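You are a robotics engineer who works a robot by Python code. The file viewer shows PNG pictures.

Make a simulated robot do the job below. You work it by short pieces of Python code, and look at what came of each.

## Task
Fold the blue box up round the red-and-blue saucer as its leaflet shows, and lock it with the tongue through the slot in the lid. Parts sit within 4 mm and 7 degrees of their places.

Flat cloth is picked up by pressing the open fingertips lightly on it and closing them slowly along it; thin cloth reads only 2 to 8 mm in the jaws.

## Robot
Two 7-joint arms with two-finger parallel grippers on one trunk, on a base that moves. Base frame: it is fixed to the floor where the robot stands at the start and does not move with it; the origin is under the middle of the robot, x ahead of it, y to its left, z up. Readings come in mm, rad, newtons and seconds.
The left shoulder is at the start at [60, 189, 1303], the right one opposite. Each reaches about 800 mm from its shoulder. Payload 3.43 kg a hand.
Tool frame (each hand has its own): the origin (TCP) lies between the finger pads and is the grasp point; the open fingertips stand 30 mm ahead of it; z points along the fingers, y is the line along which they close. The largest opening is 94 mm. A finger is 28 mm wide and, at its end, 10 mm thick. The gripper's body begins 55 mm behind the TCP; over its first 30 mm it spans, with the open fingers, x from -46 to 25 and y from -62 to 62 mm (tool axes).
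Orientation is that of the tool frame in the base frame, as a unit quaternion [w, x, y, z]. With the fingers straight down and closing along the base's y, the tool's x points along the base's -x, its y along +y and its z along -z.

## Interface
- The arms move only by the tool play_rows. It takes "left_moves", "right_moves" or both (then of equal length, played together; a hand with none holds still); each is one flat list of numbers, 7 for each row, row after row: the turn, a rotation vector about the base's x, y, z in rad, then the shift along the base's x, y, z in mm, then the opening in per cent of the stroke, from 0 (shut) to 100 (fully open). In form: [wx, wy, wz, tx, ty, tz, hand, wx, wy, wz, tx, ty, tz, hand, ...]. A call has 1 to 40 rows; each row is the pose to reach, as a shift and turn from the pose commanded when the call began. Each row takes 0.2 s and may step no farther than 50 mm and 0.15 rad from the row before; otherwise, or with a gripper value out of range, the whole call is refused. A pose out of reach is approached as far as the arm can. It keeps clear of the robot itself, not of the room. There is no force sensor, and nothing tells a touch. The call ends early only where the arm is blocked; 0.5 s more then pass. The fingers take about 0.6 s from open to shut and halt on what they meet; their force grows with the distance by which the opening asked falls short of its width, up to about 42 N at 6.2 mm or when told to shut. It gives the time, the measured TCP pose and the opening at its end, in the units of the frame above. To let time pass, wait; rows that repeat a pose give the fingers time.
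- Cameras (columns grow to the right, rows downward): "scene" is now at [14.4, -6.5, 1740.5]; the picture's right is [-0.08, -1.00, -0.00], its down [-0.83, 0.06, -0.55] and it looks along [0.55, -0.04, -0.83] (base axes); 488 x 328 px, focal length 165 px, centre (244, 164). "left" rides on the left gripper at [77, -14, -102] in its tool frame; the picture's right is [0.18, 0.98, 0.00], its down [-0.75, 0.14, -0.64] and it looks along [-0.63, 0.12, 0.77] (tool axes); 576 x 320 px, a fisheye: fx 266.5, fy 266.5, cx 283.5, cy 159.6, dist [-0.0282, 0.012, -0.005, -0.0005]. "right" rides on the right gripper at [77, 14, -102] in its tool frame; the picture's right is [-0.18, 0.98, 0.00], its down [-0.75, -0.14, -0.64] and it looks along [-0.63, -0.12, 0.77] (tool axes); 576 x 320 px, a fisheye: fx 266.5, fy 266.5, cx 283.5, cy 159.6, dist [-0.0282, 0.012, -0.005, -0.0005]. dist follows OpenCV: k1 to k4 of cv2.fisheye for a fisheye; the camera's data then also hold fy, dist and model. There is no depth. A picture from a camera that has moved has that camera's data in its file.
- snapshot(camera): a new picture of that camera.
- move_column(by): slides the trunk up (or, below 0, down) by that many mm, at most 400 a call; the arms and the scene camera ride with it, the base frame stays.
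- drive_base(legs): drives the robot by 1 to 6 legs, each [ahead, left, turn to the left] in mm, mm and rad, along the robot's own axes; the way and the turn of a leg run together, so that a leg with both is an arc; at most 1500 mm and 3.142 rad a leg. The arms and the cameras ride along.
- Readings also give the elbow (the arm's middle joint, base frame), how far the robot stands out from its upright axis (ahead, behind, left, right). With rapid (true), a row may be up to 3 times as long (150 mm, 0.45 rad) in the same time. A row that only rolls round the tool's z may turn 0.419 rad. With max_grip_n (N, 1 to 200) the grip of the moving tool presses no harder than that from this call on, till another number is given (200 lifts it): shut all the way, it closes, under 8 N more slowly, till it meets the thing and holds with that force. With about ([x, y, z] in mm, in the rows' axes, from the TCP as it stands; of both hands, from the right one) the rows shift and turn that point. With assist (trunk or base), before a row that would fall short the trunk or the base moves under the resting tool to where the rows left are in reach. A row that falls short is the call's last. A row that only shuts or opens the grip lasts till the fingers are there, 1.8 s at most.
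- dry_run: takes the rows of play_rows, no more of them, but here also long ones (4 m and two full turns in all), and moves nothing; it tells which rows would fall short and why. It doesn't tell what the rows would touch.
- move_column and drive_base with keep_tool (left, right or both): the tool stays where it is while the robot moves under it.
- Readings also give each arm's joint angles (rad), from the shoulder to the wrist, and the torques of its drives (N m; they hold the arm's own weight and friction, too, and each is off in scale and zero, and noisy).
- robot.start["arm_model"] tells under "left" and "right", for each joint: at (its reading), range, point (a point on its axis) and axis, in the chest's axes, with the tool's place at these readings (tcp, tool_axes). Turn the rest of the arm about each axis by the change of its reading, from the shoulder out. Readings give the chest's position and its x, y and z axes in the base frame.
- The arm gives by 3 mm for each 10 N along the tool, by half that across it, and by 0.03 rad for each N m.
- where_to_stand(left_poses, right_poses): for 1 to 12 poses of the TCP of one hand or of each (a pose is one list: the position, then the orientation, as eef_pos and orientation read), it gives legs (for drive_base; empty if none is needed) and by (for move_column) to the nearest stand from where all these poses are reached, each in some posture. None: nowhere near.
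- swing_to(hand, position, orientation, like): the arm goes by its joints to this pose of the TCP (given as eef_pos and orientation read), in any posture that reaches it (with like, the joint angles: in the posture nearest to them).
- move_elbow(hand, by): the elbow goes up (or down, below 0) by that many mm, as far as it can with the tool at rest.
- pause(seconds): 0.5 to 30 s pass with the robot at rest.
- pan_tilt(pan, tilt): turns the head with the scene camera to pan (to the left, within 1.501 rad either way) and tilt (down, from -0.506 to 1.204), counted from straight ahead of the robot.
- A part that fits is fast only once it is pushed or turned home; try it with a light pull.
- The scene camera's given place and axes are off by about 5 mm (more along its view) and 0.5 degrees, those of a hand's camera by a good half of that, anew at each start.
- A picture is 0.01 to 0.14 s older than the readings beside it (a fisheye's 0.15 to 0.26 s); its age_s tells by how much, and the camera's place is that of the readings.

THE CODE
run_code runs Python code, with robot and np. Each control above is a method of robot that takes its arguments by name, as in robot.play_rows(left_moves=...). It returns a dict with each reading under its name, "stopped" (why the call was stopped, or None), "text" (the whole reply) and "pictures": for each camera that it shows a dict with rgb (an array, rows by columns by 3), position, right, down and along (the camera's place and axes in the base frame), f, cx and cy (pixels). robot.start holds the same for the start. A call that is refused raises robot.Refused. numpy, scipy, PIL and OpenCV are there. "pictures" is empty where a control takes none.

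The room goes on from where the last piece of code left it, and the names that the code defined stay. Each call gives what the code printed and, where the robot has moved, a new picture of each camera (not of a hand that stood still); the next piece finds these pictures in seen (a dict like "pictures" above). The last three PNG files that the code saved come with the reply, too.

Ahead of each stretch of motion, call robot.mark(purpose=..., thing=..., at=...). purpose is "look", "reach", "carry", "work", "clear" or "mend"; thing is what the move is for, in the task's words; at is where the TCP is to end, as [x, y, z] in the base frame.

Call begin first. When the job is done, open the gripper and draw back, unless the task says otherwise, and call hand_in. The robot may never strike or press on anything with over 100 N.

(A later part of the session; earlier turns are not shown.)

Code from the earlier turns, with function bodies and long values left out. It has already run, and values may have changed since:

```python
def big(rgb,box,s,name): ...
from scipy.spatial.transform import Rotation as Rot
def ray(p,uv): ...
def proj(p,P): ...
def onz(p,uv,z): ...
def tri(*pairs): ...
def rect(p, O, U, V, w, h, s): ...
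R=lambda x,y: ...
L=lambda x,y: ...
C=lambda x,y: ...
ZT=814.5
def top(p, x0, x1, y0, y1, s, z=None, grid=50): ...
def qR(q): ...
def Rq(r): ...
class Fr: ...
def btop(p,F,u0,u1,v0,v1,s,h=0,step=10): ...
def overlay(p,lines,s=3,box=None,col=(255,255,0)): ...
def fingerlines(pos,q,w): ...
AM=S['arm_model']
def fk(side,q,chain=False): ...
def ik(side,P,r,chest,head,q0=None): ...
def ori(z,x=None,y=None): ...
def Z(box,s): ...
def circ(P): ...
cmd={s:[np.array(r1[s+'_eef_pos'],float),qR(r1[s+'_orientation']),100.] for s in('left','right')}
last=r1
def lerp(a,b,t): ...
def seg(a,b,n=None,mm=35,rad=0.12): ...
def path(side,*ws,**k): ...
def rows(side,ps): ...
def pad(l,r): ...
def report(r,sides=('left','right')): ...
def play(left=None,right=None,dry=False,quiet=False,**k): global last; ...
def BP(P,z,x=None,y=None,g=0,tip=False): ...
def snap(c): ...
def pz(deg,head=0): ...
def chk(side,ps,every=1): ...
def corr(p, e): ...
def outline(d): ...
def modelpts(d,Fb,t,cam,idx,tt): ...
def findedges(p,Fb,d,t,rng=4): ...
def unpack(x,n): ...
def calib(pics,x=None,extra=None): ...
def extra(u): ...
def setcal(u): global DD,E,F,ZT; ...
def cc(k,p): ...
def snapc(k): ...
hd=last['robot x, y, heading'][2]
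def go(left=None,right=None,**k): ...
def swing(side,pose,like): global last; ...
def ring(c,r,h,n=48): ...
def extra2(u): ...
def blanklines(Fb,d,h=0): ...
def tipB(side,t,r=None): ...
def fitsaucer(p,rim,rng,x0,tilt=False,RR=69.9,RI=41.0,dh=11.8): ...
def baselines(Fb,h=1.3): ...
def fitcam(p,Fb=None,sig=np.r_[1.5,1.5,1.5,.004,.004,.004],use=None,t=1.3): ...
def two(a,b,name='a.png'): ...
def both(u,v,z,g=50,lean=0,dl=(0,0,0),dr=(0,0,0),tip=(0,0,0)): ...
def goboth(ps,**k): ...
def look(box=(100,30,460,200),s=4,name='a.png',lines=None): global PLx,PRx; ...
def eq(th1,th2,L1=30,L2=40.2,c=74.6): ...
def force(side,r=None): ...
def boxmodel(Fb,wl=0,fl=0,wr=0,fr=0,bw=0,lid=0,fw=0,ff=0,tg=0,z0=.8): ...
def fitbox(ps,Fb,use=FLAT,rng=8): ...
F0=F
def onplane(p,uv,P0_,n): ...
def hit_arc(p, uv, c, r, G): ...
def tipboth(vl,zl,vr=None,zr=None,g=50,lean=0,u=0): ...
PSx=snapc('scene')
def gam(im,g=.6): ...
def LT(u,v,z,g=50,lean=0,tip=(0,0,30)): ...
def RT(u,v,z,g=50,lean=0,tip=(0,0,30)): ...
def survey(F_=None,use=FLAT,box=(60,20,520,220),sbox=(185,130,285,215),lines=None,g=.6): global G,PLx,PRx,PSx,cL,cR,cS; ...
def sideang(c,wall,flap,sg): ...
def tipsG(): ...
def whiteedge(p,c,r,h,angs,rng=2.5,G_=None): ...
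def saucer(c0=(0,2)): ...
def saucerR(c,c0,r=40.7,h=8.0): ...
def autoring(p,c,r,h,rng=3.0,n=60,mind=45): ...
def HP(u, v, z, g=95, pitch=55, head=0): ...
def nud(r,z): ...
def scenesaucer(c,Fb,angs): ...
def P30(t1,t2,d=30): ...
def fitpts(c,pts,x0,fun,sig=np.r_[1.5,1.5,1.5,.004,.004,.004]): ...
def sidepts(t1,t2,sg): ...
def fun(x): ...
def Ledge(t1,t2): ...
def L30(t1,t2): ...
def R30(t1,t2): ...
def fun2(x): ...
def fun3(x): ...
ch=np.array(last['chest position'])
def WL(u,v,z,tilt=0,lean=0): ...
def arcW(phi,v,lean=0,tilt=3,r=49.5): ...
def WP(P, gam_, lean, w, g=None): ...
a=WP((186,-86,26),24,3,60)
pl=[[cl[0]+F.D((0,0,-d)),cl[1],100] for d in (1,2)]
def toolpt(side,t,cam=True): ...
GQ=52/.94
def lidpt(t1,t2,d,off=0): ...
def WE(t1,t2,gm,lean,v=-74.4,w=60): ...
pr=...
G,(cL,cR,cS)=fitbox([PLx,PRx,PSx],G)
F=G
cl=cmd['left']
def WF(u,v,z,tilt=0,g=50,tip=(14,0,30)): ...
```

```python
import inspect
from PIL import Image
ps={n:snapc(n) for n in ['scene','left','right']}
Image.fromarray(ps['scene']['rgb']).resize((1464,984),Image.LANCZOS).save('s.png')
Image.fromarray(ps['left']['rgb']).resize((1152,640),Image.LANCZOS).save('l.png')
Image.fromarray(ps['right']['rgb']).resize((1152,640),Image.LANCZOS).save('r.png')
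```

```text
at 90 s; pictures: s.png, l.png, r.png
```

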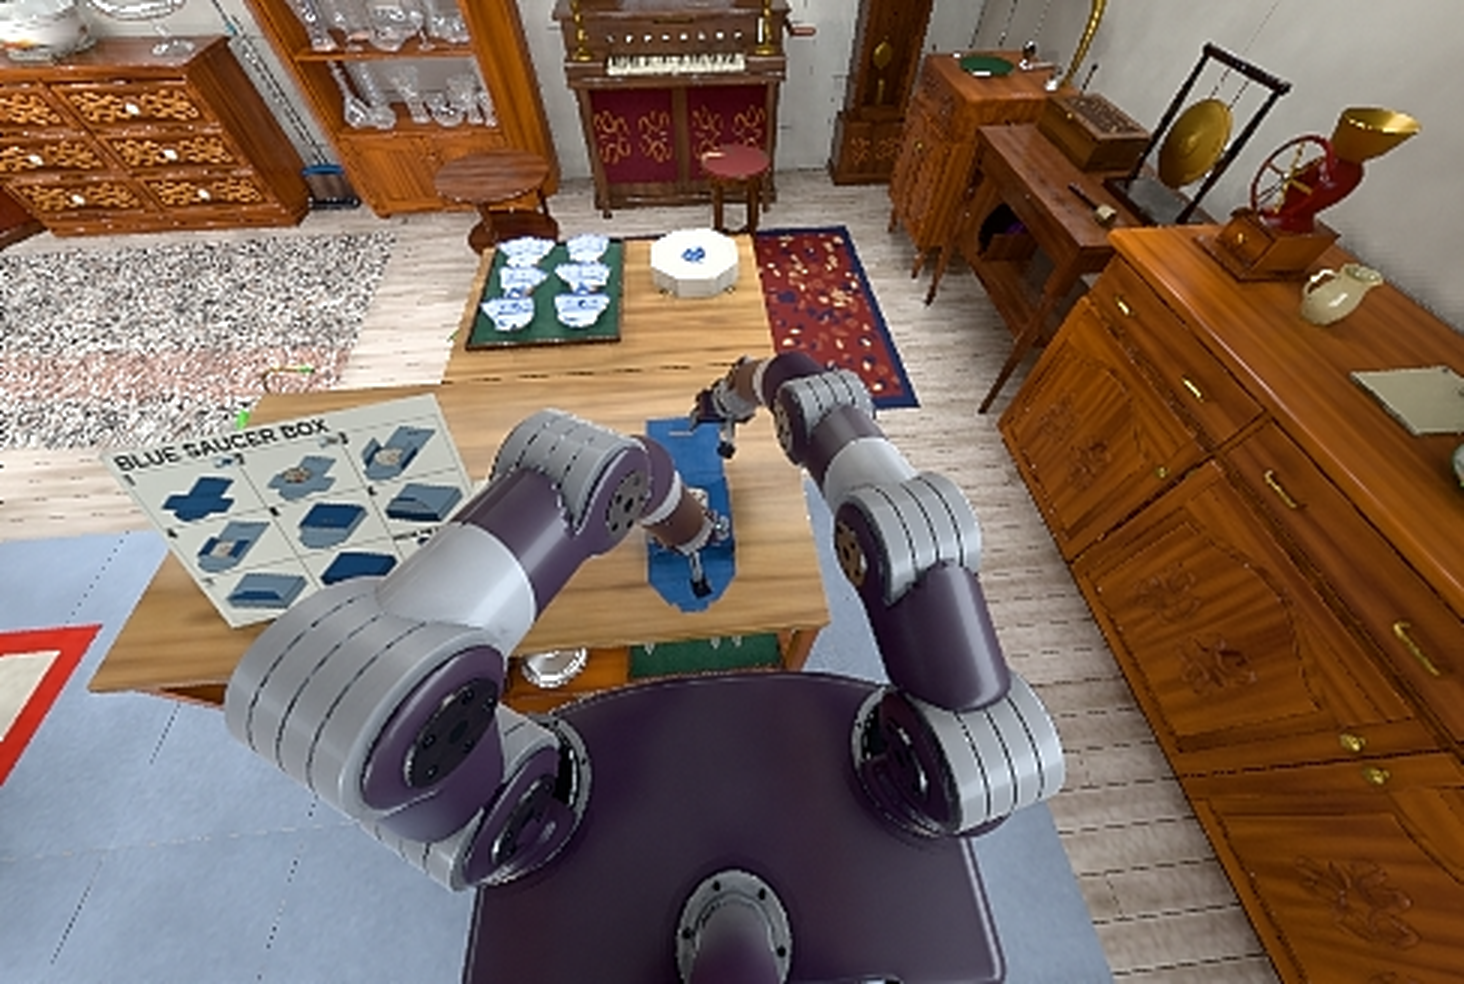

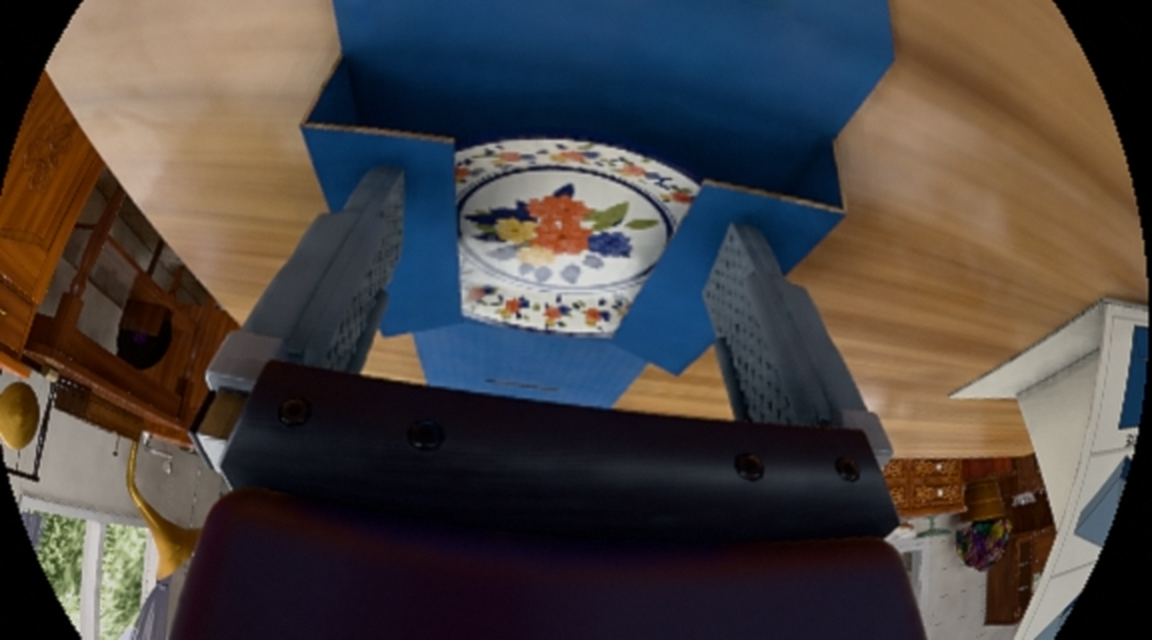

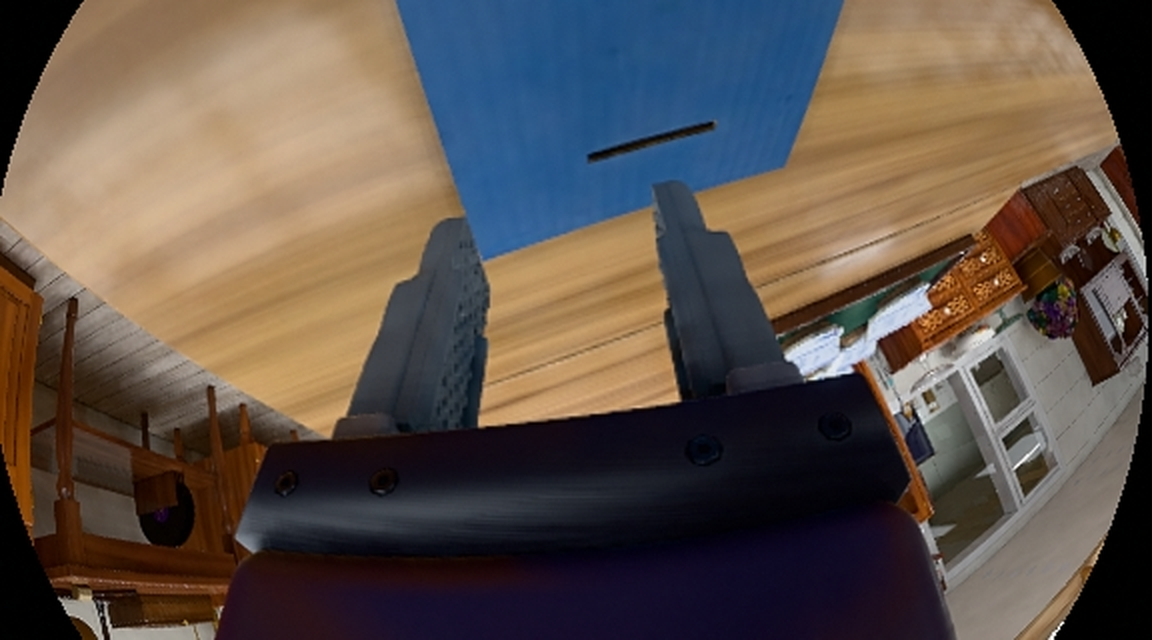

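```python
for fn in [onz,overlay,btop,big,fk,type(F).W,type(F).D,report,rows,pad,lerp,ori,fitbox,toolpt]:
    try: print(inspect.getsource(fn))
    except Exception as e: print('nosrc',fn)
print([m for m in dir(F) if not m.startswith('_')], F.__dict__)
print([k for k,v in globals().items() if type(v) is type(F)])
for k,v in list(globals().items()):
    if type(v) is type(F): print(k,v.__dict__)
print(last['text'])
Image.fromarray(ps['scene']['rgb'][60:230,190:300]).resize((880,1360),Image.LANCZOS).save('s.png')
```

```text
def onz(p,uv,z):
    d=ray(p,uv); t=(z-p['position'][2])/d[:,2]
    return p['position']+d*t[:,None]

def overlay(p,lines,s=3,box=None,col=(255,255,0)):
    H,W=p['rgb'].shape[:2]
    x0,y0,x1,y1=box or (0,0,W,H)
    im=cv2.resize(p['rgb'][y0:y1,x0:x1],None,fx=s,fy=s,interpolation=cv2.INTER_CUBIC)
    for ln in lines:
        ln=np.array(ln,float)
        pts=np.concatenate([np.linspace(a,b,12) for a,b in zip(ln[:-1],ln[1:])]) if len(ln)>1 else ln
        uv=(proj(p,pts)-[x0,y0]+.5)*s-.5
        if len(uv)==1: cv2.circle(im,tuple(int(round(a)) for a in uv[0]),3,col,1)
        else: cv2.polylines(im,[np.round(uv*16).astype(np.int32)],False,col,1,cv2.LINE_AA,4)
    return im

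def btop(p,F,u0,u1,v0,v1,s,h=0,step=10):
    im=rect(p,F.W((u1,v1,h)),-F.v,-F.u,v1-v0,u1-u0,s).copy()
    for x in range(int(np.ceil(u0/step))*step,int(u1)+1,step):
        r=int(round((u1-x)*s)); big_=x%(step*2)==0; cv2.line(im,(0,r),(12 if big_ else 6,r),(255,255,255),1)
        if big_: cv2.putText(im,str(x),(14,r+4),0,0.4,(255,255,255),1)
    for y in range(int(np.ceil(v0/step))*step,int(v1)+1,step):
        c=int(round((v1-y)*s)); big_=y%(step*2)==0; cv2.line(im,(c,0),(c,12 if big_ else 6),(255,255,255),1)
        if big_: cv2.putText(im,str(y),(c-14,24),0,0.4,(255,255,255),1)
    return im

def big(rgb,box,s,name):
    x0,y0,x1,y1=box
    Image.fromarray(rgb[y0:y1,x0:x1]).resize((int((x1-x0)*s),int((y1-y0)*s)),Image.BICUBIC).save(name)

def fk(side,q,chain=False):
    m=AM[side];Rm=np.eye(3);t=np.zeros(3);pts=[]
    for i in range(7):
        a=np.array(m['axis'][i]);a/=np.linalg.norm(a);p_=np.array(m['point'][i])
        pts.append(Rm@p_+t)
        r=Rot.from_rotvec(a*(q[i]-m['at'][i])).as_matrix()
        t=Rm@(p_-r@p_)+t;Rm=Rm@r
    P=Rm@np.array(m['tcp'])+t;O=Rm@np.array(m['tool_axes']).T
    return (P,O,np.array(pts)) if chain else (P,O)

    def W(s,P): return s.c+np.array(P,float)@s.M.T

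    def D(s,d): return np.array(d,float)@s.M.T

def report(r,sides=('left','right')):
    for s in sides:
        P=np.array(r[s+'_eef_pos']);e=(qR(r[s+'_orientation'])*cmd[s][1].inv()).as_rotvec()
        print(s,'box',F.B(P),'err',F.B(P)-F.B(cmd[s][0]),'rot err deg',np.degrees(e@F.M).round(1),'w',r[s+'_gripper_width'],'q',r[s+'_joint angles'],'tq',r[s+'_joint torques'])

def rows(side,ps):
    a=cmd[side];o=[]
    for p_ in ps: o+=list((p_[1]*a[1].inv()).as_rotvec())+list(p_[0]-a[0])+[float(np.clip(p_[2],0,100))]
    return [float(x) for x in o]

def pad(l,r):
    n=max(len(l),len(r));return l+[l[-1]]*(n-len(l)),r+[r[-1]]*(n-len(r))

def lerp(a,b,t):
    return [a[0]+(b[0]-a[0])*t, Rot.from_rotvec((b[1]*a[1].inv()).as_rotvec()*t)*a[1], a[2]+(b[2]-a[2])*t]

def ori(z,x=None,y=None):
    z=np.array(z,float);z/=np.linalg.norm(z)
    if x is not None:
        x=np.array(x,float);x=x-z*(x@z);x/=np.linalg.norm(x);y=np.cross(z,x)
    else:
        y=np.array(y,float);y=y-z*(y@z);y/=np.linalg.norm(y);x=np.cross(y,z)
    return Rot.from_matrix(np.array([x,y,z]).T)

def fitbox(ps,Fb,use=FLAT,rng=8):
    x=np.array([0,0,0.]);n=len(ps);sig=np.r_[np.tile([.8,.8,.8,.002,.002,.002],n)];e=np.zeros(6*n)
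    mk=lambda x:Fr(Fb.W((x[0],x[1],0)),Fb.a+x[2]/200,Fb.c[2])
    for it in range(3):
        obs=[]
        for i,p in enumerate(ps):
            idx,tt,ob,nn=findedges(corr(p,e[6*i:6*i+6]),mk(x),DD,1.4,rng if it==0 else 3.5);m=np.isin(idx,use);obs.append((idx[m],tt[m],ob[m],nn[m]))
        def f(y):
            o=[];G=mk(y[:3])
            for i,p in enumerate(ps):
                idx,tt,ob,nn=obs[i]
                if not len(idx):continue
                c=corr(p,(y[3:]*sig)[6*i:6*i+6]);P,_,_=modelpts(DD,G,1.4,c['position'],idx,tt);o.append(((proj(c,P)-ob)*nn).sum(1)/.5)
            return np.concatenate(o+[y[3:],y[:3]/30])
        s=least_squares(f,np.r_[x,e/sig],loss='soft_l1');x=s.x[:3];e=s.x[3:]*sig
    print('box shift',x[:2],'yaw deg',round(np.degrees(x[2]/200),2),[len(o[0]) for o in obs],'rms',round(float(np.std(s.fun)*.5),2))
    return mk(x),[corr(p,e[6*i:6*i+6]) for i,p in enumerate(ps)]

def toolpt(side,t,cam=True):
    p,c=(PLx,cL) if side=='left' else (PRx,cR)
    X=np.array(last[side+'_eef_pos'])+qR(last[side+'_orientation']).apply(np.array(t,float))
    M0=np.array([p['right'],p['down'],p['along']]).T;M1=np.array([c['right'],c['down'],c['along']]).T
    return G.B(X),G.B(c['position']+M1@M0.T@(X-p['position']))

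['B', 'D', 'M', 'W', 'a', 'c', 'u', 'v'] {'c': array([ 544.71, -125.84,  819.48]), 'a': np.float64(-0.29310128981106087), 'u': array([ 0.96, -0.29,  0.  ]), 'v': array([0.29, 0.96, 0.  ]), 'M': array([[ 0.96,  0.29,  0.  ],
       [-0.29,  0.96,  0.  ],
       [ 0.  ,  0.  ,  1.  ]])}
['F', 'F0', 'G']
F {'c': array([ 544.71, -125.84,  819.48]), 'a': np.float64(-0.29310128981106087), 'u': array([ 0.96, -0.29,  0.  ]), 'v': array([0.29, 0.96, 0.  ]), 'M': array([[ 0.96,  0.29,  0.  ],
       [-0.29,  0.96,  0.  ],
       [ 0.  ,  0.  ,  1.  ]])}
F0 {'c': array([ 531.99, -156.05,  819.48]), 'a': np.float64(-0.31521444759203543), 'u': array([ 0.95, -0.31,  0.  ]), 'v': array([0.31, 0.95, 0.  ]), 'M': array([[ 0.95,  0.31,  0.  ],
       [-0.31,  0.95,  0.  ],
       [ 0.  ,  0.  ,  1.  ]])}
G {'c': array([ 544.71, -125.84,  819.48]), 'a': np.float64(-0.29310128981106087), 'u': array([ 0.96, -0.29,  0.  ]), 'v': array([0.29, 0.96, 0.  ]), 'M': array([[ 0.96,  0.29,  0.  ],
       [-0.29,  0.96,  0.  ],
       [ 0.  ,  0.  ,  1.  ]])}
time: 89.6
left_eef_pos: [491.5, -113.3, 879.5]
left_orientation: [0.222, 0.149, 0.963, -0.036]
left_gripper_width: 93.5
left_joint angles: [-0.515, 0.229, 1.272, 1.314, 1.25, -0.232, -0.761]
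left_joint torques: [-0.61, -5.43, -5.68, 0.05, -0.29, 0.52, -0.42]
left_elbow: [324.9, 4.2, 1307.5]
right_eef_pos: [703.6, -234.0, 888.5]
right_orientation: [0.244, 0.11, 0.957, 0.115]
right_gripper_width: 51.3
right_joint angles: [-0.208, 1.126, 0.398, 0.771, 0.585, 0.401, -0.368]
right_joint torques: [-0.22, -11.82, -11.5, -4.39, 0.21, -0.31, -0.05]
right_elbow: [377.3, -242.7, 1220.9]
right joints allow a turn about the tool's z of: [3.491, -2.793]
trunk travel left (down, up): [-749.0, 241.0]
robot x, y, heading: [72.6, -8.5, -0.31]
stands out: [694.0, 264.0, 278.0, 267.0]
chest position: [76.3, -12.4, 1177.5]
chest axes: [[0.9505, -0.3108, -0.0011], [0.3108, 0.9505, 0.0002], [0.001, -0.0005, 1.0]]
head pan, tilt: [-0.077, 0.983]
at 90 s; pictures: s.png
```

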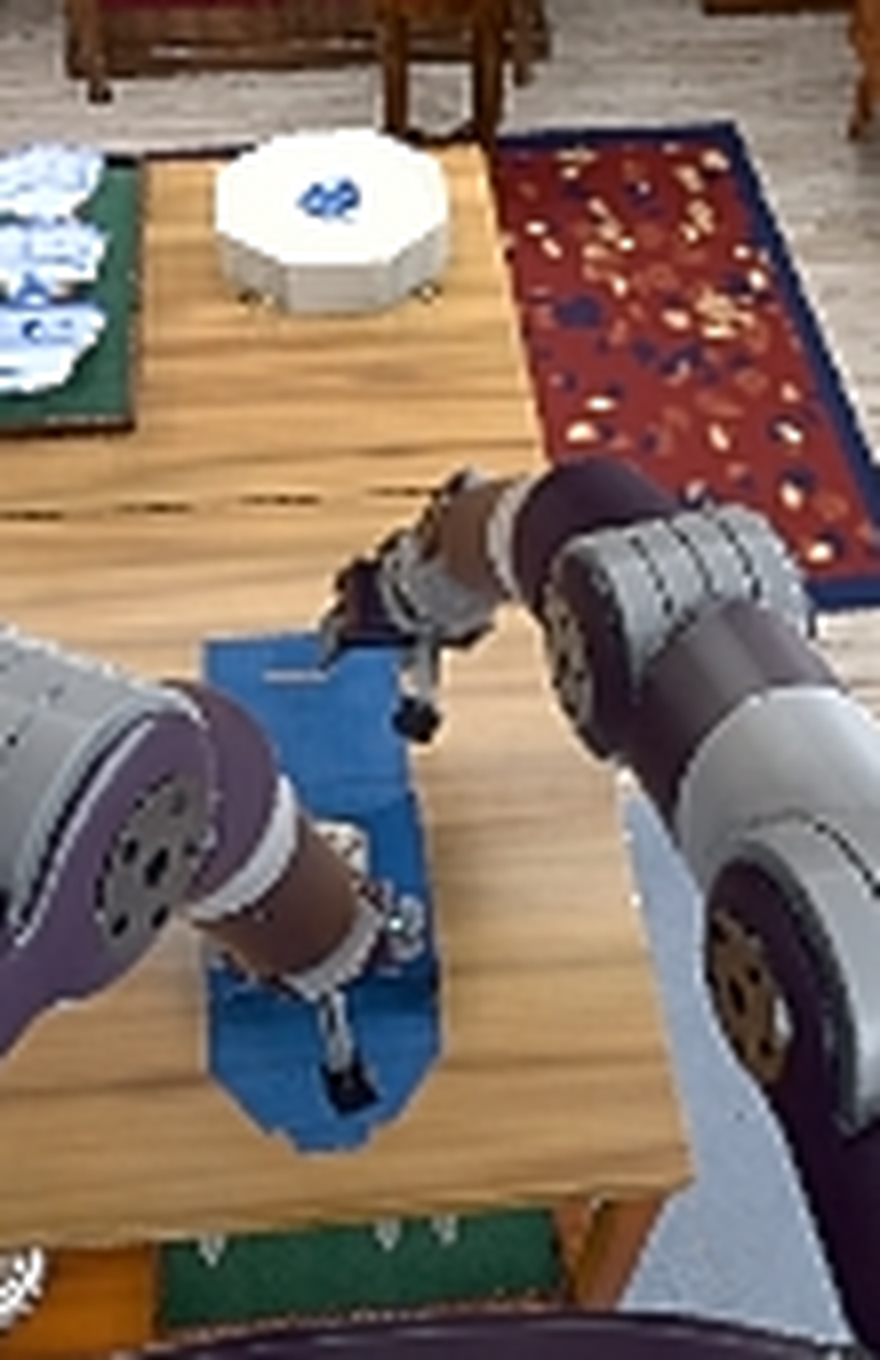

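```python
pS=ps['scene']
pts=np.array([(692,1185),(660,1000),(636,900),(615,775),(545,455),(515,300),(485,150),(400,1208),(0,1245)],float)
uv=(pts+.5)/8-.5+[190,60]
print(F.B(onz(pS,uv,F.c[2])))
print('blank',F.B(onz(pS,(np.array([(203,642),(441,1050),(208,1070),(330,1150)],float)+.5)/8-.5+[190,60],F.c[2]+1)))
# sideboard top front edge for several heights
for h in (0,100,200):
    print(h,F.B(onz(pS,np.array([(1110,235),(1290,500),(1464,760)])/3.,F.c[2]+h)))
print('floor',F.B(onz(pS,np.array([(1000,425),(1180,775),(1290,980)])/3.,60)))
print('leaflet',F.B(onz(pS,np.array([(233,628),(340,607)])/3.,F.c[2])))
print(F.B(F0.c),np.degrees(F0.a-F.a))
for s in ('left','right'): print(np.round(AM[s]['range'],2).tolist()); print(np.round(AM[s]['point'],0).tolist(),AM[s]['tcp'])
Image.fromarray(btop(pS,F,-260,420,-320,160,2,step=20)).save('s.png')
```

```text
[[-212.96 -215.98    0.  ]
 [ -88.37 -221.14    0.  ]
 [ -11.2  -219.7     0.  ]
 [  95.82 -224.29    0.  ]
 [ 447.   -225.03    0.  ]
 [ 672.24 -229.3     0.  ]
 [ 941.26 -233.34    0.  ]
 [-208.74  -38.4     0.  ]
 [-206.38  199.04    0.  ]]
blank [[ 256.83   76.39    1.  ]
 [-109.43  -73.71    1.  ]
 [-107.86   75.52    1.  ]
 [-168.68    1.28    1.  ]]
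0 [[  833.77 -1271.56     0.  ]
 [  -69.97 -1131.03     0.  ]
 [ -497.36 -1060.89     0.  ]]
100 [[  668.78 -1113.79   100.  ]
 [ -119.8   -991.17   100.  ]
 [ -492.73  -929.97   100.  ]]
200 [[ 503.79 -956.03  200.  ]
 [-169.63 -851.32  200.  ]
 [-488.11 -799.05  200.  ]]
floor [[  772.37 -1270.67  -759.48]
 [ -485.61 -1254.69  -759.48]
 [ -892.23 -1259.84  -759.48]]
leaflet [[-122.18  738.56    0.  ]
 [-103.39  578.99    0.  ]]
[ -3.46 -32.6    0.  ] -1.266990612556719
[[-2.25, 2.25], [-0.31, 2.71], [-0.45, 1.66], [0.03, 2.57], [-2.86, 2.86], [-2.01, 0.96], [-3.0, 3.0]]
[[59.0, 189.0, -100.0], [58.0, 190.0, 0.0], [104.0, 170.0, 151.0], [227.0, 120.0, 245.0], [284.0, 96.0, 175.0], [340.0, 72.0, 2.0], [341.0, 72.0, -68.0]] [341.0, 71.8, -203.2]
[[-2.25, 2.25], [-0.31, 2.71], [-0.45, 1.66], [0.03, 2.57], [-2.86, 2.86], [-2.01, 0.96], [-3.0, 3.0]]
[[59.0, -188.0, -99.0], [58.0, -188.0, 1.0], [78.0, -192.0, 158.0], [178.0, -211.0, 284.0], [248.0, -225.0, 224.0], [333.0, -241.0, 61.0], [333.0, -241.0, -9.0]] [332.9, -241.4, -143.9]
at 90 s; pictures: s.png
```

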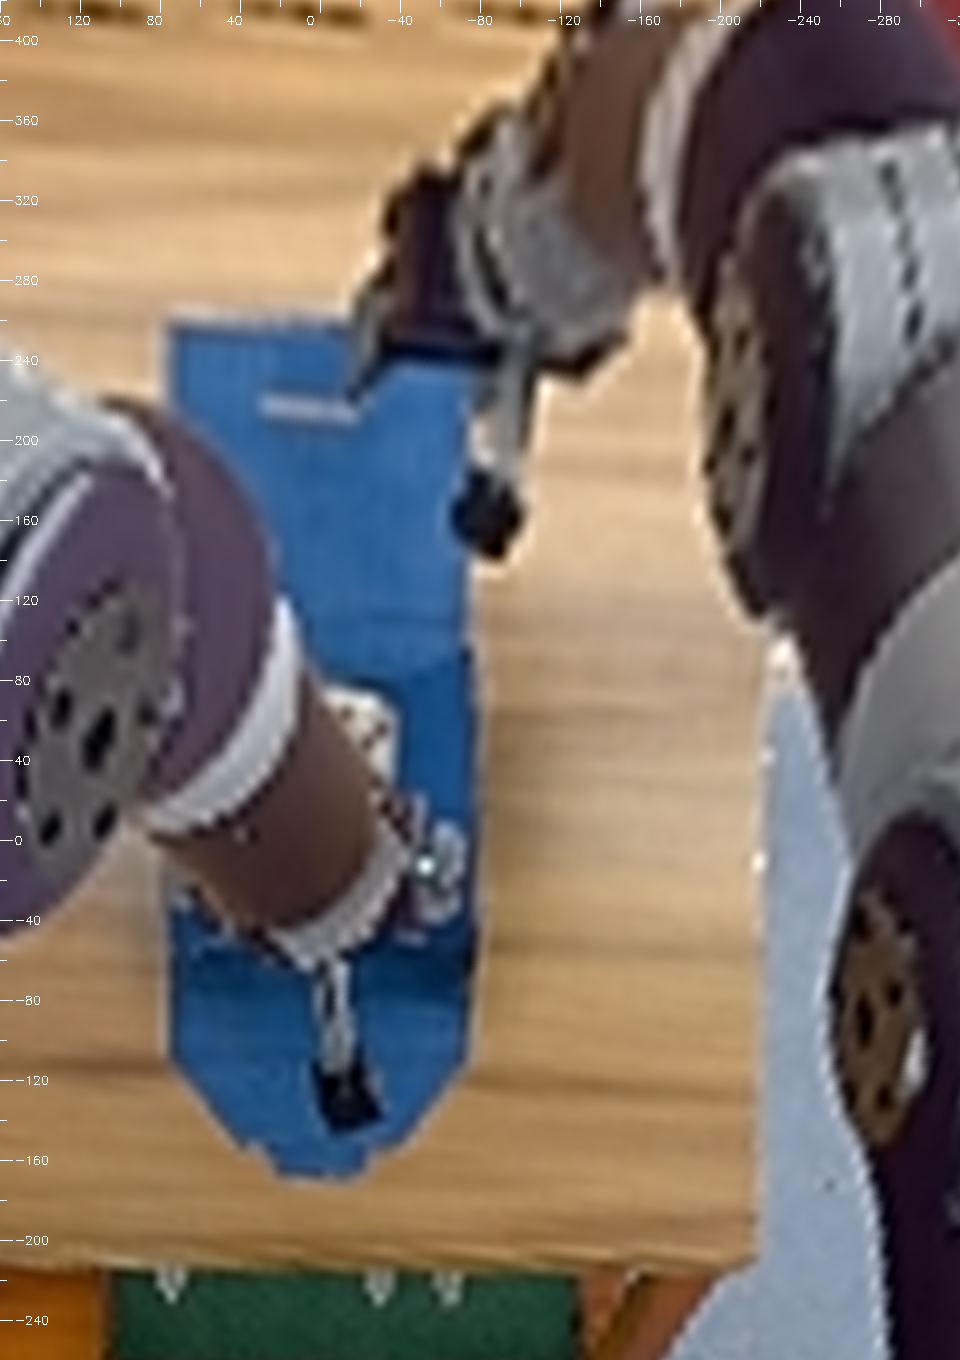

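```python
T=Fr(F.c.copy(),F.a,F.c[2])
def turned(psi,piv=(-70,0)):
    P=T.W((piv[0],piv[1],0));a=T.a-np.radians(psi)
    c=P-np.array([np.cos(a)*piv[0]-np.sin(a)*piv[1],np.sin(a)*piv[0]+np.cos(a)*piv[1],0])
    return Fr(c,a,T.c[2])
def inF(Fx,fn,*a,**k):
    global F
    F_=F;F=Fx
    try: return fn(*a,**k)
    finally: F=F_
def RS(u,v,z,pitch=30,head=90,g=0):
    zz=np.array(pz(pitch,head));h=np.radians(head)
    return BP((u,v,z),zz,x=(-np.sin(h),np.cos(h),0),g=g,tip=(0,0,30))
def LV(u,v,z,pitch=90,g=30,tip=(-14,0,30)):
    return BP((u,v,z),pz(pitch),y=(0,1,0),g=g,tip=tip)
print('H cmd',F.B(cmd['left'][0]+cmd['left'][1].apply((14,0,30))),F.M.T@cmd['left'][1].as_matrix())
H0=F.B(cmd['left'][0]+cmd['left'][1].apply((14,0,30)))
def run(side,ps,names,n=6):
    q=np.array(last[side+'_joint angles']);ch=np.array(last['chest position']);hd=last['robot x, y, heading'][2]
    Rz=Rot.from_euler('z',hd);a=cmd[side]
    for p_,nm in zip(ps,names):
        em=0
        for w in seg(a,p_,n=n):
            q,e=ik(side,w[0],w[1],ch,hd,q);em=max(em,e)
        a=p_;pts=fk(side,q,True)[2]
        print(' ',side,nm,round(em,1),np.round(q,2).tolist(),'elbow',T.B(ch+Rz.apply(pts[3])).round(0),'wrist',T.B(ch+Rz.apply(pts[5])).round(0))
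for psi in (45,60,90):
    print('psi',psi);Fx=turned(psi)
    L=[inF(turned(psi/2),HP,*H0,100,64),inF(Fx,HP,*H0,100,64),inF(Fx,HP,*H0,100,38),inF(Fx,HP,-110,0,40,100,38),inF(Fx,LV,-172,0,0),inF(Fx,LV,-140,0,5),inF(Fx,LV,-80,0,70),inF(Fx,LV,-40,0,36)]
    run('left',L,['half','turned','pitch38','out','tongue','roll','up','home'])
    d0=T.B(Fx.W((165,0,0)))
    Rr=[inF(T,HP,165,0,0,0,60,25),inF(T,HP,d0[0],d0[1],0,0,60,25),inF(Fx,RS,225,-100,-15),inF(Fx,RS,225,-55,-15),inF(Fx,RS,170,-50,100),inF(Fx,RS,60,-50,110),inF(Fx,RS,10,-45,42)]
    run('right',Rr,['press','dragged','beside','under','45','110','closed'])
```

```text
H cmd [-53.1   -1.77  21.94] [[-0.9   0.03  0.44]
 [ 0.02  1.   -0.01]
 [-0.44 -0.   -0.9 ]]
psi 45
  left half 0.0 [-0.43, 0.07, 1.58, 1.06, 0.93, -0.03, -0.88] elbow [-270.   90.  470.] wrist [-139.   27.  239.]
  left turned 0.1 [-0.34, 0.09, 1.55, 1.06, 1.46, 0.18, -1.85] elbow [-260.  102.  470.] wrist [-123.   51.  239.]
  left pitch38 10.0 [-0.17, 0.19, 1.62, 1.19, 2.41, 0.78, -2.96] elbow [-247.  129.  444.] wrist [-174.  115.  182.]
  left out 18.7 [0.01, 0.02, 1.62, 1.43, 2.23, 0.82, -2.96] elbow [-261.  160.  472.] wrist [-204.  159.  206.]
  left tongue 9.7 [-0.27, 0.55, 0.74, 1.86, 2.21, -0.0, -2.7] elbow [-185.   92.  505.] wrist [-152.   82.  235.]
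  left roll 0.0 [-0.32, 0.83, 0.25, 2.06, 2.23, -0.0, -2.68] elbow [-162.   71.  510.] wrist [-129.   59.  240.]
  left up 22.0 [-0.44, 0.91, -0.22, 2.24, 2.64, -0.17, -2.96] elbow [-193.   49.  557.] wrist [-111.    8.  300.]
  left home 24.2 [-0.48, 1.05, -0.22, 2.05, 2.68, -0.21, -2.96] elbow [-176.   28.  519.] wrist [-86. -21. 267.]
  right press 0.0 [-0.35, 1.23, 0.35, 0.78, 0.2, 0.27, -0.28] elbow [-135. -115.  377.] wrist [ 70. -45. 211.]
  right dragged 0.0 [-0.03, 0.63, 1.3, 0.53, 0.83, 0.28, -1.18] elbow [-196. -213.  399.] wrist [   1. -211.  210.]
  right beside 13.2 [0.49, 0.98, 1.09, 0.64, 1.57, 0.92, -1.06] elbow [-203. -340.  342.] wrist [ -75. -412.  112.]
  right under 11.9 [0.4, 1.05, 1.14, 0.4, 1.57, 0.92, -0.92] elbow [-201. -317.  318.] wrist [ -44. -387.  106.]
  right 45 3.9 [0.35, 0.33, 1.61, 0.59, 1.57, 0.91, -0.85] elbow [-251. -283.  419.] wrist [ -80. -349.  217.]
  right 110 0.0 [0.19, 0.01, 1.62, 1.2, 1.96, 0.9, -1.24] elbow [-271. -248.  474.] wrist [-157. -271.  227.]
  right closed 11.5 [0.03, 0.24, 1.62, 1.17, 2.23, 0.92, -1.46] elbow [-246. -225.  435.] wrist [-181. -229.  170.]
psi 60
  left half 0.3 [-0.4, 0.05, 1.62, 1.02, 1.54, 0.05, -1.64] elbow [-271.   96.  467.] wrist [-135.   35.  239.]
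  left turned 0.0 [-0.29, 0.14, 1.53, 1.02, 1.23, 0.32, -1.9] elbow [-252.  108.  467.] wrist [-108.   63.  239.]
  left pitch38 0.0 [-0.07, 0.24, 1.62, 1.08, 2.03, 0.8, -2.91] elbow [-240.  146.  435.] wrist [-151.  137.  178.]
  left out 0.0 [0.12, 0.11, 1.62, 1.27, 1.87, 0.85, -2.96] elbow [-252.  180.  458.] wrist [-178.  188.  196.]
  left tongue 0.0 [-0.19, 0.44, 0.93, 1.65, -0.0, 0.12, -0.84] elbow [-194.  114.  499.] wrist [-128.  100.  235.]
  left roll 0.0 [-0.26, 0.48, 0.89, 1.59, -0.0, 0.19, -0.76] elbow [-194.   96.  499.] wrist [-112.   73.  240.]
  left up 0.0 [-0.38, 0.41, 0.75, 1.56, -0.0, 0.43, -0.65] elbow [-215.   76.  537.] wrist [-82.  21. 305.]
  left home 0.0 [-0.44, 0.59, 0.72, 1.39, 0.0, 0.45, -0.59] elbow [-195.   52.  500.] wrist [-62. -14. 271.]
  right press 0.0 [-0.35, 1.23, 0.35, 0.78, 0.2, 0.27, -0.28] elbow [-135. -115.  377.] wrist [ 70. -45. 211.]
  right dragged 0.0 [0.07, 0.39, 1.62, 0.49, 0.97, 0.31, -1.41] elbow [-237. -232.  407.] wrist [ -48. -248.  210.]
  right beside 7.7 [0.64, 0.65, 1.62, 0.58, 1.78, 0.92, -1.23] elbow [-271. -335.  357.] wrist [-181. -403.  109.]
  right under 6.1 [0.53, 0.73, 1.59, 0.46, 1.84, 0.91, -1.17] elbow [-256. -318.  343.] wrist [-146. -385.  102.]
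  right 45 0.0 [0.42, 0.07, 1.62, 1.13, 1.99, 0.89, -1.24] elbow [-276. -285.  464.] wrist [-170. -335.  217.]
  right 110 5.7 [0.09, -0.15, 1.62, 1.55, 2.45, 0.92, -1.47] elbow [-289. -231.  498.] wrist [-221. -238.  234.]
  right closed 27.1 [-0.15, 0.12, 1.62, 1.4, 2.73, 0.92, -1.56] elbow [-258. -193.  456.] wrist [-222. -188.  186.]
psi 90
  left half 0.0 [-0.34, 0.09, 1.56, 1.05, 1.44, 0.18, -1.83] elbow [-261.  102.  469.] wrist [-123.   51.  239.]
  left turned 0.0 [-0.23, 0.3, 1.36, 1.0, 0.92, 0.57, -2.13] elbow [-224.  112.  462.] wrist [-72.  74. 239.]
  left pitch38 0.0 [0.01, 0.73, 0.88, 1.34, 1.43, 0.92, -2.9] elbow [-157.  160.  437.] wrist [-72. 160. 178.]
  left out 3.2 [0.17, 0.84, 0.53, 1.63, 1.31, 0.92, -2.96] elbow [-142.  204.  461.] wrist [-70. 214. 198.]
  left tongue 0.0 [-0.11, 0.87, 0.26, 1.87, -0.0, 0.14, -1.44] elbow [-143.  126.  498.] wrist [-70. 116. 235.]
  left roll 0.0 [-0.2, 0.86, 0.25, 1.86, -0.0, 0.17, -1.35] elbow [-148.  101.  501.] wrist [-70.  84. 240.]
  left up 0.0 [-0.36, 0.73, 0.18, 1.89, -0.0, 0.34, -1.2] elbow [-185.   69.  548.] wrist [-70.  24. 305.]
  left home 0.0 [-0.45, 0.85, 0.18, 1.79, 0.0, 0.33, -1.1] elbow [-177.   38.  516.] wrist [-70. -16. 271.]
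  right press 0.0 [-0.35, 1.23, 0.35, 0.78, 0.2, 0.27, -0.28] elbow [-135. -115.  377.] wrist [ 70. -45. 211.]
  right dragged 0.0 [0.22, 0.08, 1.62, 1.19, 2.03, 0.36, -2.67] elbow [-265. -255.  463.] wrist [-166. -280.  210.]
  right beside 61.3 [0.98, 0.33, 1.62, 1.43, 2.13, 0.92, -1.73] elbow [-325. -373.  418.] wrist [-342. -346.  147.]
  right under 61.0 [0.66, 0.32, 1.62, 1.36, 2.43, 0.92, -1.63] elbow [-281. -332.  420.] wrist [-286. -328.  148.]
  right 45 54.7 [0.26, -0.27, 1.59, 1.87, 2.82, 0.92, -1.56] elbow [-311. -248.  518.] wrist [-289. -255.  246.]
  right 110 72.6 [-0.04, -0.27, 1.54, 1.9, 2.82, 0.92, -1.38] elbow [-307. -213.  526.] wrist [-279. -213.  255.]
  right closed 98.7 [-0.18, -0.0, 1.62, 1.6, 2.82, 0.92, -1.3] elbow [-271. -191.  476.] wrist [-255. -188.  203.]
at 90 s; pictures: none, as the robot has not moved
```

```python
for psi in (45,50):
    print('psi',psi);Fx=turned(psi)
    L=[inF(turned(psi*.2),HP,*H0,100,54),inF(turned(psi/2),HP,*H0,100,46),inF(Fx,HP,*H0,100,40),inF(Fx,HP,-110,0,40,100,40),inF(Fx,LV,-172,0,20,70),inF(Fx,LV,-172,0,0),inF(Fx,LV,-140,0,5),inF(Fx,LV,-80,0,70,70),inF(Fx,LV,-40,0,36,70)]
    run('left',L,['fifth','half','turned','out','70','tongue','roll','up','home'])
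    d0=T.B(Fx.W((165,0,0)))
    for p,h in ((40,70),(35,70),(40,80),(45,80)):
        print(p,h)
        Rr=[inF(T,HP,165,0,0,0,60,25),inF(T,HP,d0[0],d0[1],0,0,60,25),inF(Fx,RS,225,-100,-15,p,h),inF(Fx,RS,225,-55,-15,p,h),inF(Fx,RS,170,-50,100,p,h),inF(Fx,RS,60,-50,110,p,h),inF(Fx,RS,15,-45,42,p+5,h)]
        run('right',Rr,['press','dragged','beside','under','45','110','closed'],n=4)
```

```text
219.  149.  202.]
  left 70 0.0 [-0.09, 0.01, 1.42, 1.66, -0.78, -0.31, 0.11] elbow [-257.  144.  504.] wrist [-208.  138.  236.]
  left tongue 0.0 [-0.27, 0.55, 0.74, 1.86, -0.82, 0.0, 0.33] elbow [-185.   92.  505.] wrist [-152.   82.  235.]
  left roll 0.0 [-0.32, 0.83, 0.26, 2.06, -0.8, 0.0, 0.35] elbow [-162.   71.  510.] wrist [-129.   59.  240.]
  left up 0.0 [-0.29, 0.48, 0.55, 2.01, -0.65, -0.26, 0.19] elbow [-203.   92.  551.] wrist [-143.   73.  286.]
  left home 0.0 [-0.35, 0.65, 0.51, 1.84, -0.65, -0.23, 0.24] elbow [-181.   70.  515.] wrist [-115.   45.  252.]
40 70
  right press 0.0 [-0.35, 1.23, 0.35, 0.78, 0.2, 0.27, -0.28] elbow [-135. -115.  377.] wrist [ 70. -45. 211.]
  right dragged 0.0 [-0.03, 0.62, 1.32, 0.51, 0.81, 0.29, -1.16] elbow [-198. -213.  398.] wrist [   1. -211.  210.]
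  right beside 0.0 [0.38, 0.66, 1.62, 0.35, 1.8, 0.62, -0.89] elbow [-246. -292.  355.] wrist [ -95. -355.  136.]
  right under 0.0 [0.27, 0.74, 1.54, 0.31, 1.85, 0.56, -0.84] elbow [-229. -274.  347.] wrist [ -63. -324.  136.]
  right 45 0.0 [0.18, 0.07, 1.62, 0.92, 1.98, 0.52, -0.91] elbow [-265. -248.  465.] wrist [ -99. -281.  251.]
  right 110 0.0 [-0.07, -0.21, 1.62, 1.41, 2.58, 0.58, -1.34] elbow [-297. -209.  506.] wrist [-177. -203.  261.]
  right closed 4.3 [-0.22, 0.04, 1.62, 1.32, 2.82, 0.62, -1.47] elbow [-268. -183.  469.] wrist [-190. -167.  209.]
35 70
  right press 0.0 [-0.35, 1.23, 0.35, 0.78, 0.2, 0.27, -0.28] elbow [-135. -115.  377.] wrist [ 70. -45. 211.]
  right dragged 0.0 [-0.03, 0.62, 1.32, 0.51, 0.81, 0.29, -1.16] elbow [-198. -213.  398.] wrist [   1. -211.  210.]
  right beside 0.0 [0.41, 0.72, 1.62, 0.33, 1.89, 0.72, -1.01] elbow [-248. -296.  344.] wrist [-107. -361.  120.]
  right under 0.0 [0.29, 0.78, 1.55, 0.29, 1.97, 0.65, -0.97] elbow [-232. -278.  337.] wrist [ -75. -329.  120.]
  right 45 0.0 [0.2, 0.1, 1.62, 0.94, 2.13, 0.63, -1.07] elbow [-262. -252.  459.] wrist [-110. -286.  235.]
  right 110 0.0 [-0.05, -0.15, 1.62, 1.43, 2.64, 0.73, -1.42] elbow [-289. -212.  498.] wrist [-188. -209.  245.]
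  right closed 6.0 [-0.2, 0.1, 1.62, 1.33, 2.82, 0.78, -1.51] elbow [-261. -186.  460.] wrist [-201. -175.  194.]
40 80
  right press 0.0 [-0.35, 1.23, 0.35, 0.78, 0.2, 0.27, -0.28] elbow [-135. -115.  377.] wrist [ 70. -45. 211.]
  right dragged 0.0 [-0.03, 0.62, 1.32, 0.51, 0.81, 0.29, -1.16] elbow [-198. -213.  398.] wrist [   1. -211.  210.]
  right beside 0.0 [0.43, 0.76, 1.45, 0.39, 1.56, 0.73, -0.84] elbow [-232. -309.  350.] wrist [ -80. -383.  136.]
  right under 0.0 [0.33, 0.83, 1.38, 0.36, 1.6, 0.67, -0.78] elbow [-215. -291.  343.] wrist [ -48. -351.  136.]
  right 45 0.0 [0.25, 0.14, 1.62, 0.78, 1.63, 0.63, -0.73] elbow [-260. -260.  453.] wrist [ -83. -308.  251.]
  right 110 0.0 [0.04, -0.17, 1.62, 1.32, 2.18, 0.61, -1.17] elbow [-291. -223.  500.] wrist [-161. -231.  261.]
  right closed 0.0 [-0.13, 0.05, 1.62, 1.28, 2.52, 0.62, -1.41] elbow [-264. -197.  467.] wrist [-178. -187.  208.]
45 80
  right press 0.0 [-0.35, 1.23, 0.35, 0.78, 0.2, 0.27, -0.28] elbow [-135. -115.  377.] wrist [ 70. -45. 211.]
  right dragged 0.0 [-0.03, 0.62, 1.32, 0.51, 0.81, 0.29, -1.16] elbow [-198. -213.  398.] wrist [   1. -211.  210.]
  right beside 0.0 [0.4, 0.72, 1.41, 0.46, 1.48, 0.65, -0.75] elbow [-224. -305.  364.] wrist [ -68. -375.  151.]
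  right under 0.0 [0.3, 0.8, 1.33, 0.43, 1.5, 0.6, -0.67] elbow [-207. -287.  357.] wrist [ -36. -343.  151.]
  right 45 0.0 [0.22, 0.14, 1.55, 0.82, 1.49, 0.56, -0.58] elbow [-255. -257.  464.] wrist [ -72. -300.  266.]
  right 110 0.0 [0.01, -0.21, 1.62, 1.29, 2.04, 0.49, -1.0] elbow [-297. -219.  506.] wrist [-150. -223.  276.]
  right closed 0.0 [-0.16, 0.01, 1.62, 1.25, 2.45, 0.47, -1.3] elbow [-269. -193.  474.] wrist [-166. -179.  222.]
psi 50
  left fifth 0.0 [-0.52, 0.06, 1.62, 1.15, 0.67, -0.35, -0.34] elbow [-280.   78.  466.] wrist [-179.   17.  220.]
  left half 0.0 [-0.42, 0.09, 1.62, 1.26, 0.0, -0.59, -0.0] elbow [-269.   91.  461.] wrist [-194.   56.  201.]
  left turned 0.0 [-0.16, 0.22, 1.55, 1.24, -0.78, -0.78, 0.12] elbow [-239.  129.  447.] wrist [-170.  117.  184.]
  left out 0.0 [0.02, 0.06, 1.59, 1.44, -0.91, -0.84, 0.06] elbow [-255.  162.  470.] wrist [-206.  162.  202.]
  left 70 0.0 [-0.04, 0.05, 1.39, 1.63, -0.99, -0.3, 0.17] elbow [-250.  153.  503.] wrist [-196.  150.  236.]
  left tongue 0.0 [-0.24, 0.59, 0.68, 1.88, -1.02, 0.0, 0.41] elbow [-178.   98.  505.] wrist [-145.   89.  235.]
  left roll 0.0 [-0.3, 0.88, 0.16, 2.1, -0.99, 0.0, 0.44] elbow [-157.   75.  510.] wrist [-124.   64.  240.]
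  left up 0.0 [-0.27, 0.5, 0.52, 2.01, -0.82, -0.26, 0.24] elbow [-199.   98.  551.] wrist [-137.   79.  286.]
  left home 0.0 [-0.33, 0.67, 0.49, 1.85, -0.8, -0.24, 0.29] elbow [-178.   73.  515.] wrist [-111.   49.  252.]
40 70
  right press 0.0 [-0.35, 1.23, 0.35, 0.78, 0.2, 0.27, -0.28] elbow [-135. -115.  377.] wrist [ 70. -45. 211.]
  right dragged 0.0 [0.0, 0.55, 1.44, 0.47, 0.84, 0.3, -1.22] elbow [-212. -220.  398.] wrist [ -14. -225.  210.]
  right beside 0.0 [0.41, 0.56, 1.62, 0.58, 2.03, 0.64, -1.11] elbow [-248. -296.  374.] wrist [-126. -352.  136.]
  right under 0.0 [0.29, 0.64, 1.55, 0.52, 2.1, 0.57, -1.07] elbow [-231. -278.  366.] wrist [ -92. -323.  136.]
  right 45 0.0 [0.18, -0.01, 1.62, 1.07, 2.2, 0.52, -1.08] elbow [-273. -247.  477.] wrist [-123. -278.  251.]
  right 110 0.0 [-0.11, -0.25, 1.62, 1.49, 2.8, 0.6, -1.44] elbow [-303. -204.  511.] wrist [-194. -193.  261.]
  right closed 17.0 [-0.21, 0.02, 1.62, 1.35, 2.82, 0.63, -1.42] elbow [-270. -185.  473.] wrist [-196. -170.  211.]
35 70
  right press 0.0 [-0.35, 1.23, 0.35, 0.78, 0.2, 0.27, -0.28] elbow [-135. -115.  377.] wrist [ 70. -45. 211.]
  right dragged 0.0 [0.0, 0.55, 1.44, 0.47, 0.84, 0.3, -1.22] elbow [-212. -220.  398.] wrist [ -14. -225.  210.]
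  right beside 0.0 [0.44, 0.62, 1.62, 0.56, 2.09, 0.75, -1.2] elbow [-250. -301.  362.] wrist [-138. -356.  120.]
  right under 0.0 [0.32, 0.69, 1.55, 0.5, 2.18, 0.68, -1.17] elbow [-233. -282.  355.] wrist [-103. -327.  120.]
  right 45 0.0 [0.21, 0.03, 1.62, 1.09, 2.32, 0.65, -1.21] elbow [-269. -251.  470.] wrist [-135. -282.  235.]
  right 110 0.2 [-0.1, -0.19, 1.62, 1.51, 2.82, 0.76, -1.49] elbow [-294. -205.  503.] wrist [-206. -198.  245.]
  right closed 19.5 [-0.19, 0.08, 1.62, 1.37, 2.82, 0.79, -1.46] elbow [-262. -188.  462.] wrist [-208. -179.  195.]
40 80
  right press 0.0 [-0.35, 1.23, 0.35, 0.78, 0.2, 0.27, -0.28] elbow [-135. -115.  377.] wrist [ 70. -45. 211.]
  right dragged 0.0 [0.0, 0.55, 1.44, 0.47, 0.84, 0.3, -1.22] elbow [-212. -220.  398.] wrist [ -14. -225.  210.]
  right beside 0.0 [0.47, 0.64, 1.62, 0.4, 1.66, 0.71, -0.91] elbow [-253. -307.  359.] wrist [-113. -380.  136.]
  right under 0.0 [0.35, 0.72, 1.54, 0.36, 1.71, 0.65, -0.86] elbow [-234. -291.  352.] wrist [ -78. -351.  136.]
  right 45 0.0 [0.26, 0.05, 1.62, 0.95, 1.82, 0.6, -0.88] elbow [-270. -260.  467.] wrist [-110. -306.  251.]
  right 110 0.0 [0.01, -0.22, 1.62, 1.43, 2.38, 0.62, -1.28] elbow [-299. -219.  507.] wrist [-181. -222.  261.]
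  right closed 0.0 [-0.18, 0.03, 1.62, 1.34, 2.72, 0.65, -1.48] elbow [-268. -189.  470.] wrist [-194. -177.  208.]
45 80
  right press 0.0 [-0.35, 1.23, 0.35, 0.78, 0.2, 0.27, -0.28] elbow [-135. -115.  377.] wrist [ 70. -45. 211.]
  right dragged 0.0 [0.0, 0.55, 1.44, 0.47, 0.84, 0.3, -1.22] elbow [-212. -220.  398.] wrist [ -14. -225.  210.]
  right beside 0.0 [0.43, 0.59, 1.61, 0.42, 1.56, 0.63, -0.79] elbow [-249. -302.  369.] wrist [-101. -373.  151.]
  right under 0.0 [0.33, 0.68, 1.51, 0.39, 1.59, 0.57, -0.72] elbow [-229. -286.  362.] wrist [ -66. -344.  151.]
  right 45 0.0 [0.23, 0.02, 1.62, 0.92, 1.63, 0.52, -0.67] elbow [-271. -255.  472.] wrist [ -98. -299.  266.]
  right 110 0.0 [-0.02, -0.26, 1.62, 1.39, 2.27, 0.48, -1.14] elbow [-305. -215.  512.] wrist [-169. -215.  276.]
  right closed 0.0 [-0.2, -0.02, 1.62, 1.31, 2.67, 0.49, -1.41] elbow [-274. -187.  478.] wrist [-181. -170.  222.]
at 90 s; pictures: none, as the robot has not moved
```

```python
def RD(psi,z,r=165,head=30):
    d=T.B(turned(psi).W((r,-5,0)));return inF(T,HP,d[0],d[1],z,0,60,head)
def HD(psi,pitch,z=23.5): return inF(turned(psi),HP,H0[0],H0[1],z,100,pitch,-1.3)
R1=path('right',RD(0,14),mm=25)+[RD(0,4),RD(0,-2.5),RD(0,-2.5)]
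L1=[cmd['left']]*(len(R1)-2)+[HD(0,63),HD(0,62)]
for ps_,pt in ((2,60),(6,57.5),(10,55)):
    R1.append(RD(ps_,-2.5,165+ps_*.05));L1.append(HD(ps_,pt))
R2=[];L2=[]
for ps_,pt in ((13,53),(18,50),(23,47),(28,45),(33,43),(38,41.5),(42,40.5),(45,40)):
    R2.append(RD(ps_,-2.5,165+ps_*.05));L2.append(HD(ps_,pt))
chk('left',L1+L2,2);chk('right',R1+R2,3)
r=play(L1+L2,R1+R2,dry=True);print(len(R1))
```

```text
left 0 0.0 [-0.51, 0.25, 1.28, 1.28, 1.23, -0.23, -0.77]
left 2 0.0 [-0.51, 0.25, 1.28, 1.28, 1.23, -0.23, -0.77]
left 4 0.0 [-0.51, 0.25, 1.28, 1.28, 1.23, -0.23, -0.77]
left 6 0.0 [-0.52, 0.23, 1.31, 1.27, 1.22, -0.24, -0.74]
left 8 0.0 [-0.53, 0.14, 1.47, 1.19, 1.11, -0.26, -0.67]
left 10 0.0 [-0.51, 0.04, 1.62, 1.15, 0.65, -0.31, -0.35]
left 12 0.0 [-0.47, 0.06, 1.62, 1.22, 0.22, -0.46, -0.08]
left 14 0.0 [-0.38, 0.09, 1.62, 1.27, -0.14, -0.62, 0.03]
left 16 0.0 [-0.27, 0.14, 1.61, 1.26, -0.46, -0.73, 0.08]
left 18 0.0 [-0.19, 0.19, 1.58, 1.25, -0.67, -0.77, 0.1]
right 0 0.0 [-0.22, 1.15, 0.39, 0.76, 0.55, 0.4, -0.41]
right 3 0.0 [-0.3, 1.16, 0.41, 0.76, 0.42, 0.33, -0.51]
right 6 0.0 [-0.32, 1.22, 0.4, 0.73, 0.37, 0.3, -0.54]
right 9 0.0 [-0.28, 1.16, 0.48, 0.73, 0.46, 0.3, -0.67]
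right 12 0.0 [-0.19, 1.02, 0.69, 0.7, 0.64, 0.29, -0.92]
right 15 0.0 [-0.08, 0.83, 0.99, 0.64, 0.82, 0.31, -1.2]
right 18 0.0 [0.0, 0.66, 1.24, 0.59, 0.94, 0.33, -1.39]
every row is in reach
11
at 90 s; pictures: scene
```

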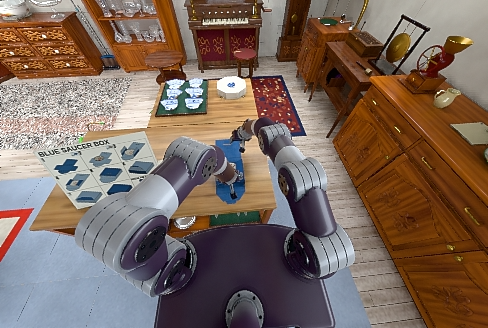

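```python
R1=path('right',RD(0,12),mm=25)+[RD(0,2),RD(0,-2.5)]
robot.mark(purpose='reach',thing='lid of the blue box',at=[float(x) for x in R1[-1][0]])
r=go(right=R1,max_grip_n=200)
P=np.array(r['right_eef_pos'])+qR(r['right_orientation']).apply((14,0,30));print('corner',T.B(P))
if -1<T.B(P)[2]<3.5:
    R1=[];L1=[]
    for ps_,pt in ((1,62),(4,59.5),(7.5,57),(10,55)):
        R1.append(RD(ps_,-2.5,165+ps_*.05));L1.append(HD(ps_,pt))
    robot.mark(purpose='work',thing='blue box (turn the lid corner over the table edge)',at=[float(x) for x in RD(45,-2.5)[0]])
    r=go(L1,R1)
    survey(turned(10),box=(60,0,520,220))
    print(T.B(G.c),np.degrees(G.a-T.a),T.B(turned(10).c))
```

```text
right box [162.16  -6.07  34.52] err [-0.35  0.37  4.03] rot err deg [ 0.2 -0.3  0.1] w 0.0 q [-0.33, 1.19, 0.419, 0.738, 0.387, 0.295, -0.56] tq [1.35, -7.62, -6.51, -2.3, -0.22, -0.26, -0.08]
corner [164.8   -4.49   1.55]
left box [-59.01  -4.92  59.62] err [ 0.28 -1.37  3.51] rot err deg [-0.3 -0.6  0.2] w 93.8 q [-0.515, -0.005, 1.677, 1.122, 0.682, -0.316, -0.374] tq [-0.69, -4.2, -5.57, 0.79, 0.02, 0.69, -0.15]
right box [159.65 -43.81  34.92] err [1.09 3.45 4.43] rot err deg [ 0.6 -0.3  0.2] w 0.0 q [-0.258, 1.122, 0.499, 0.77, 0.574, 0.281, -0.806] tq [3.93, -7.39, -6.31, -1.59, -0.7, -0.7, -0.07]
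box shift [2.09 2.48] yaw deg 2.42 [51, 54, 56] rms 0.37
[  1.43 -10.07   0.  ] -7.5766781016521465 [ -1.06 -12.16   0.  ]
at 93 s; pictures: scene, right, left, a.png, b.png
```

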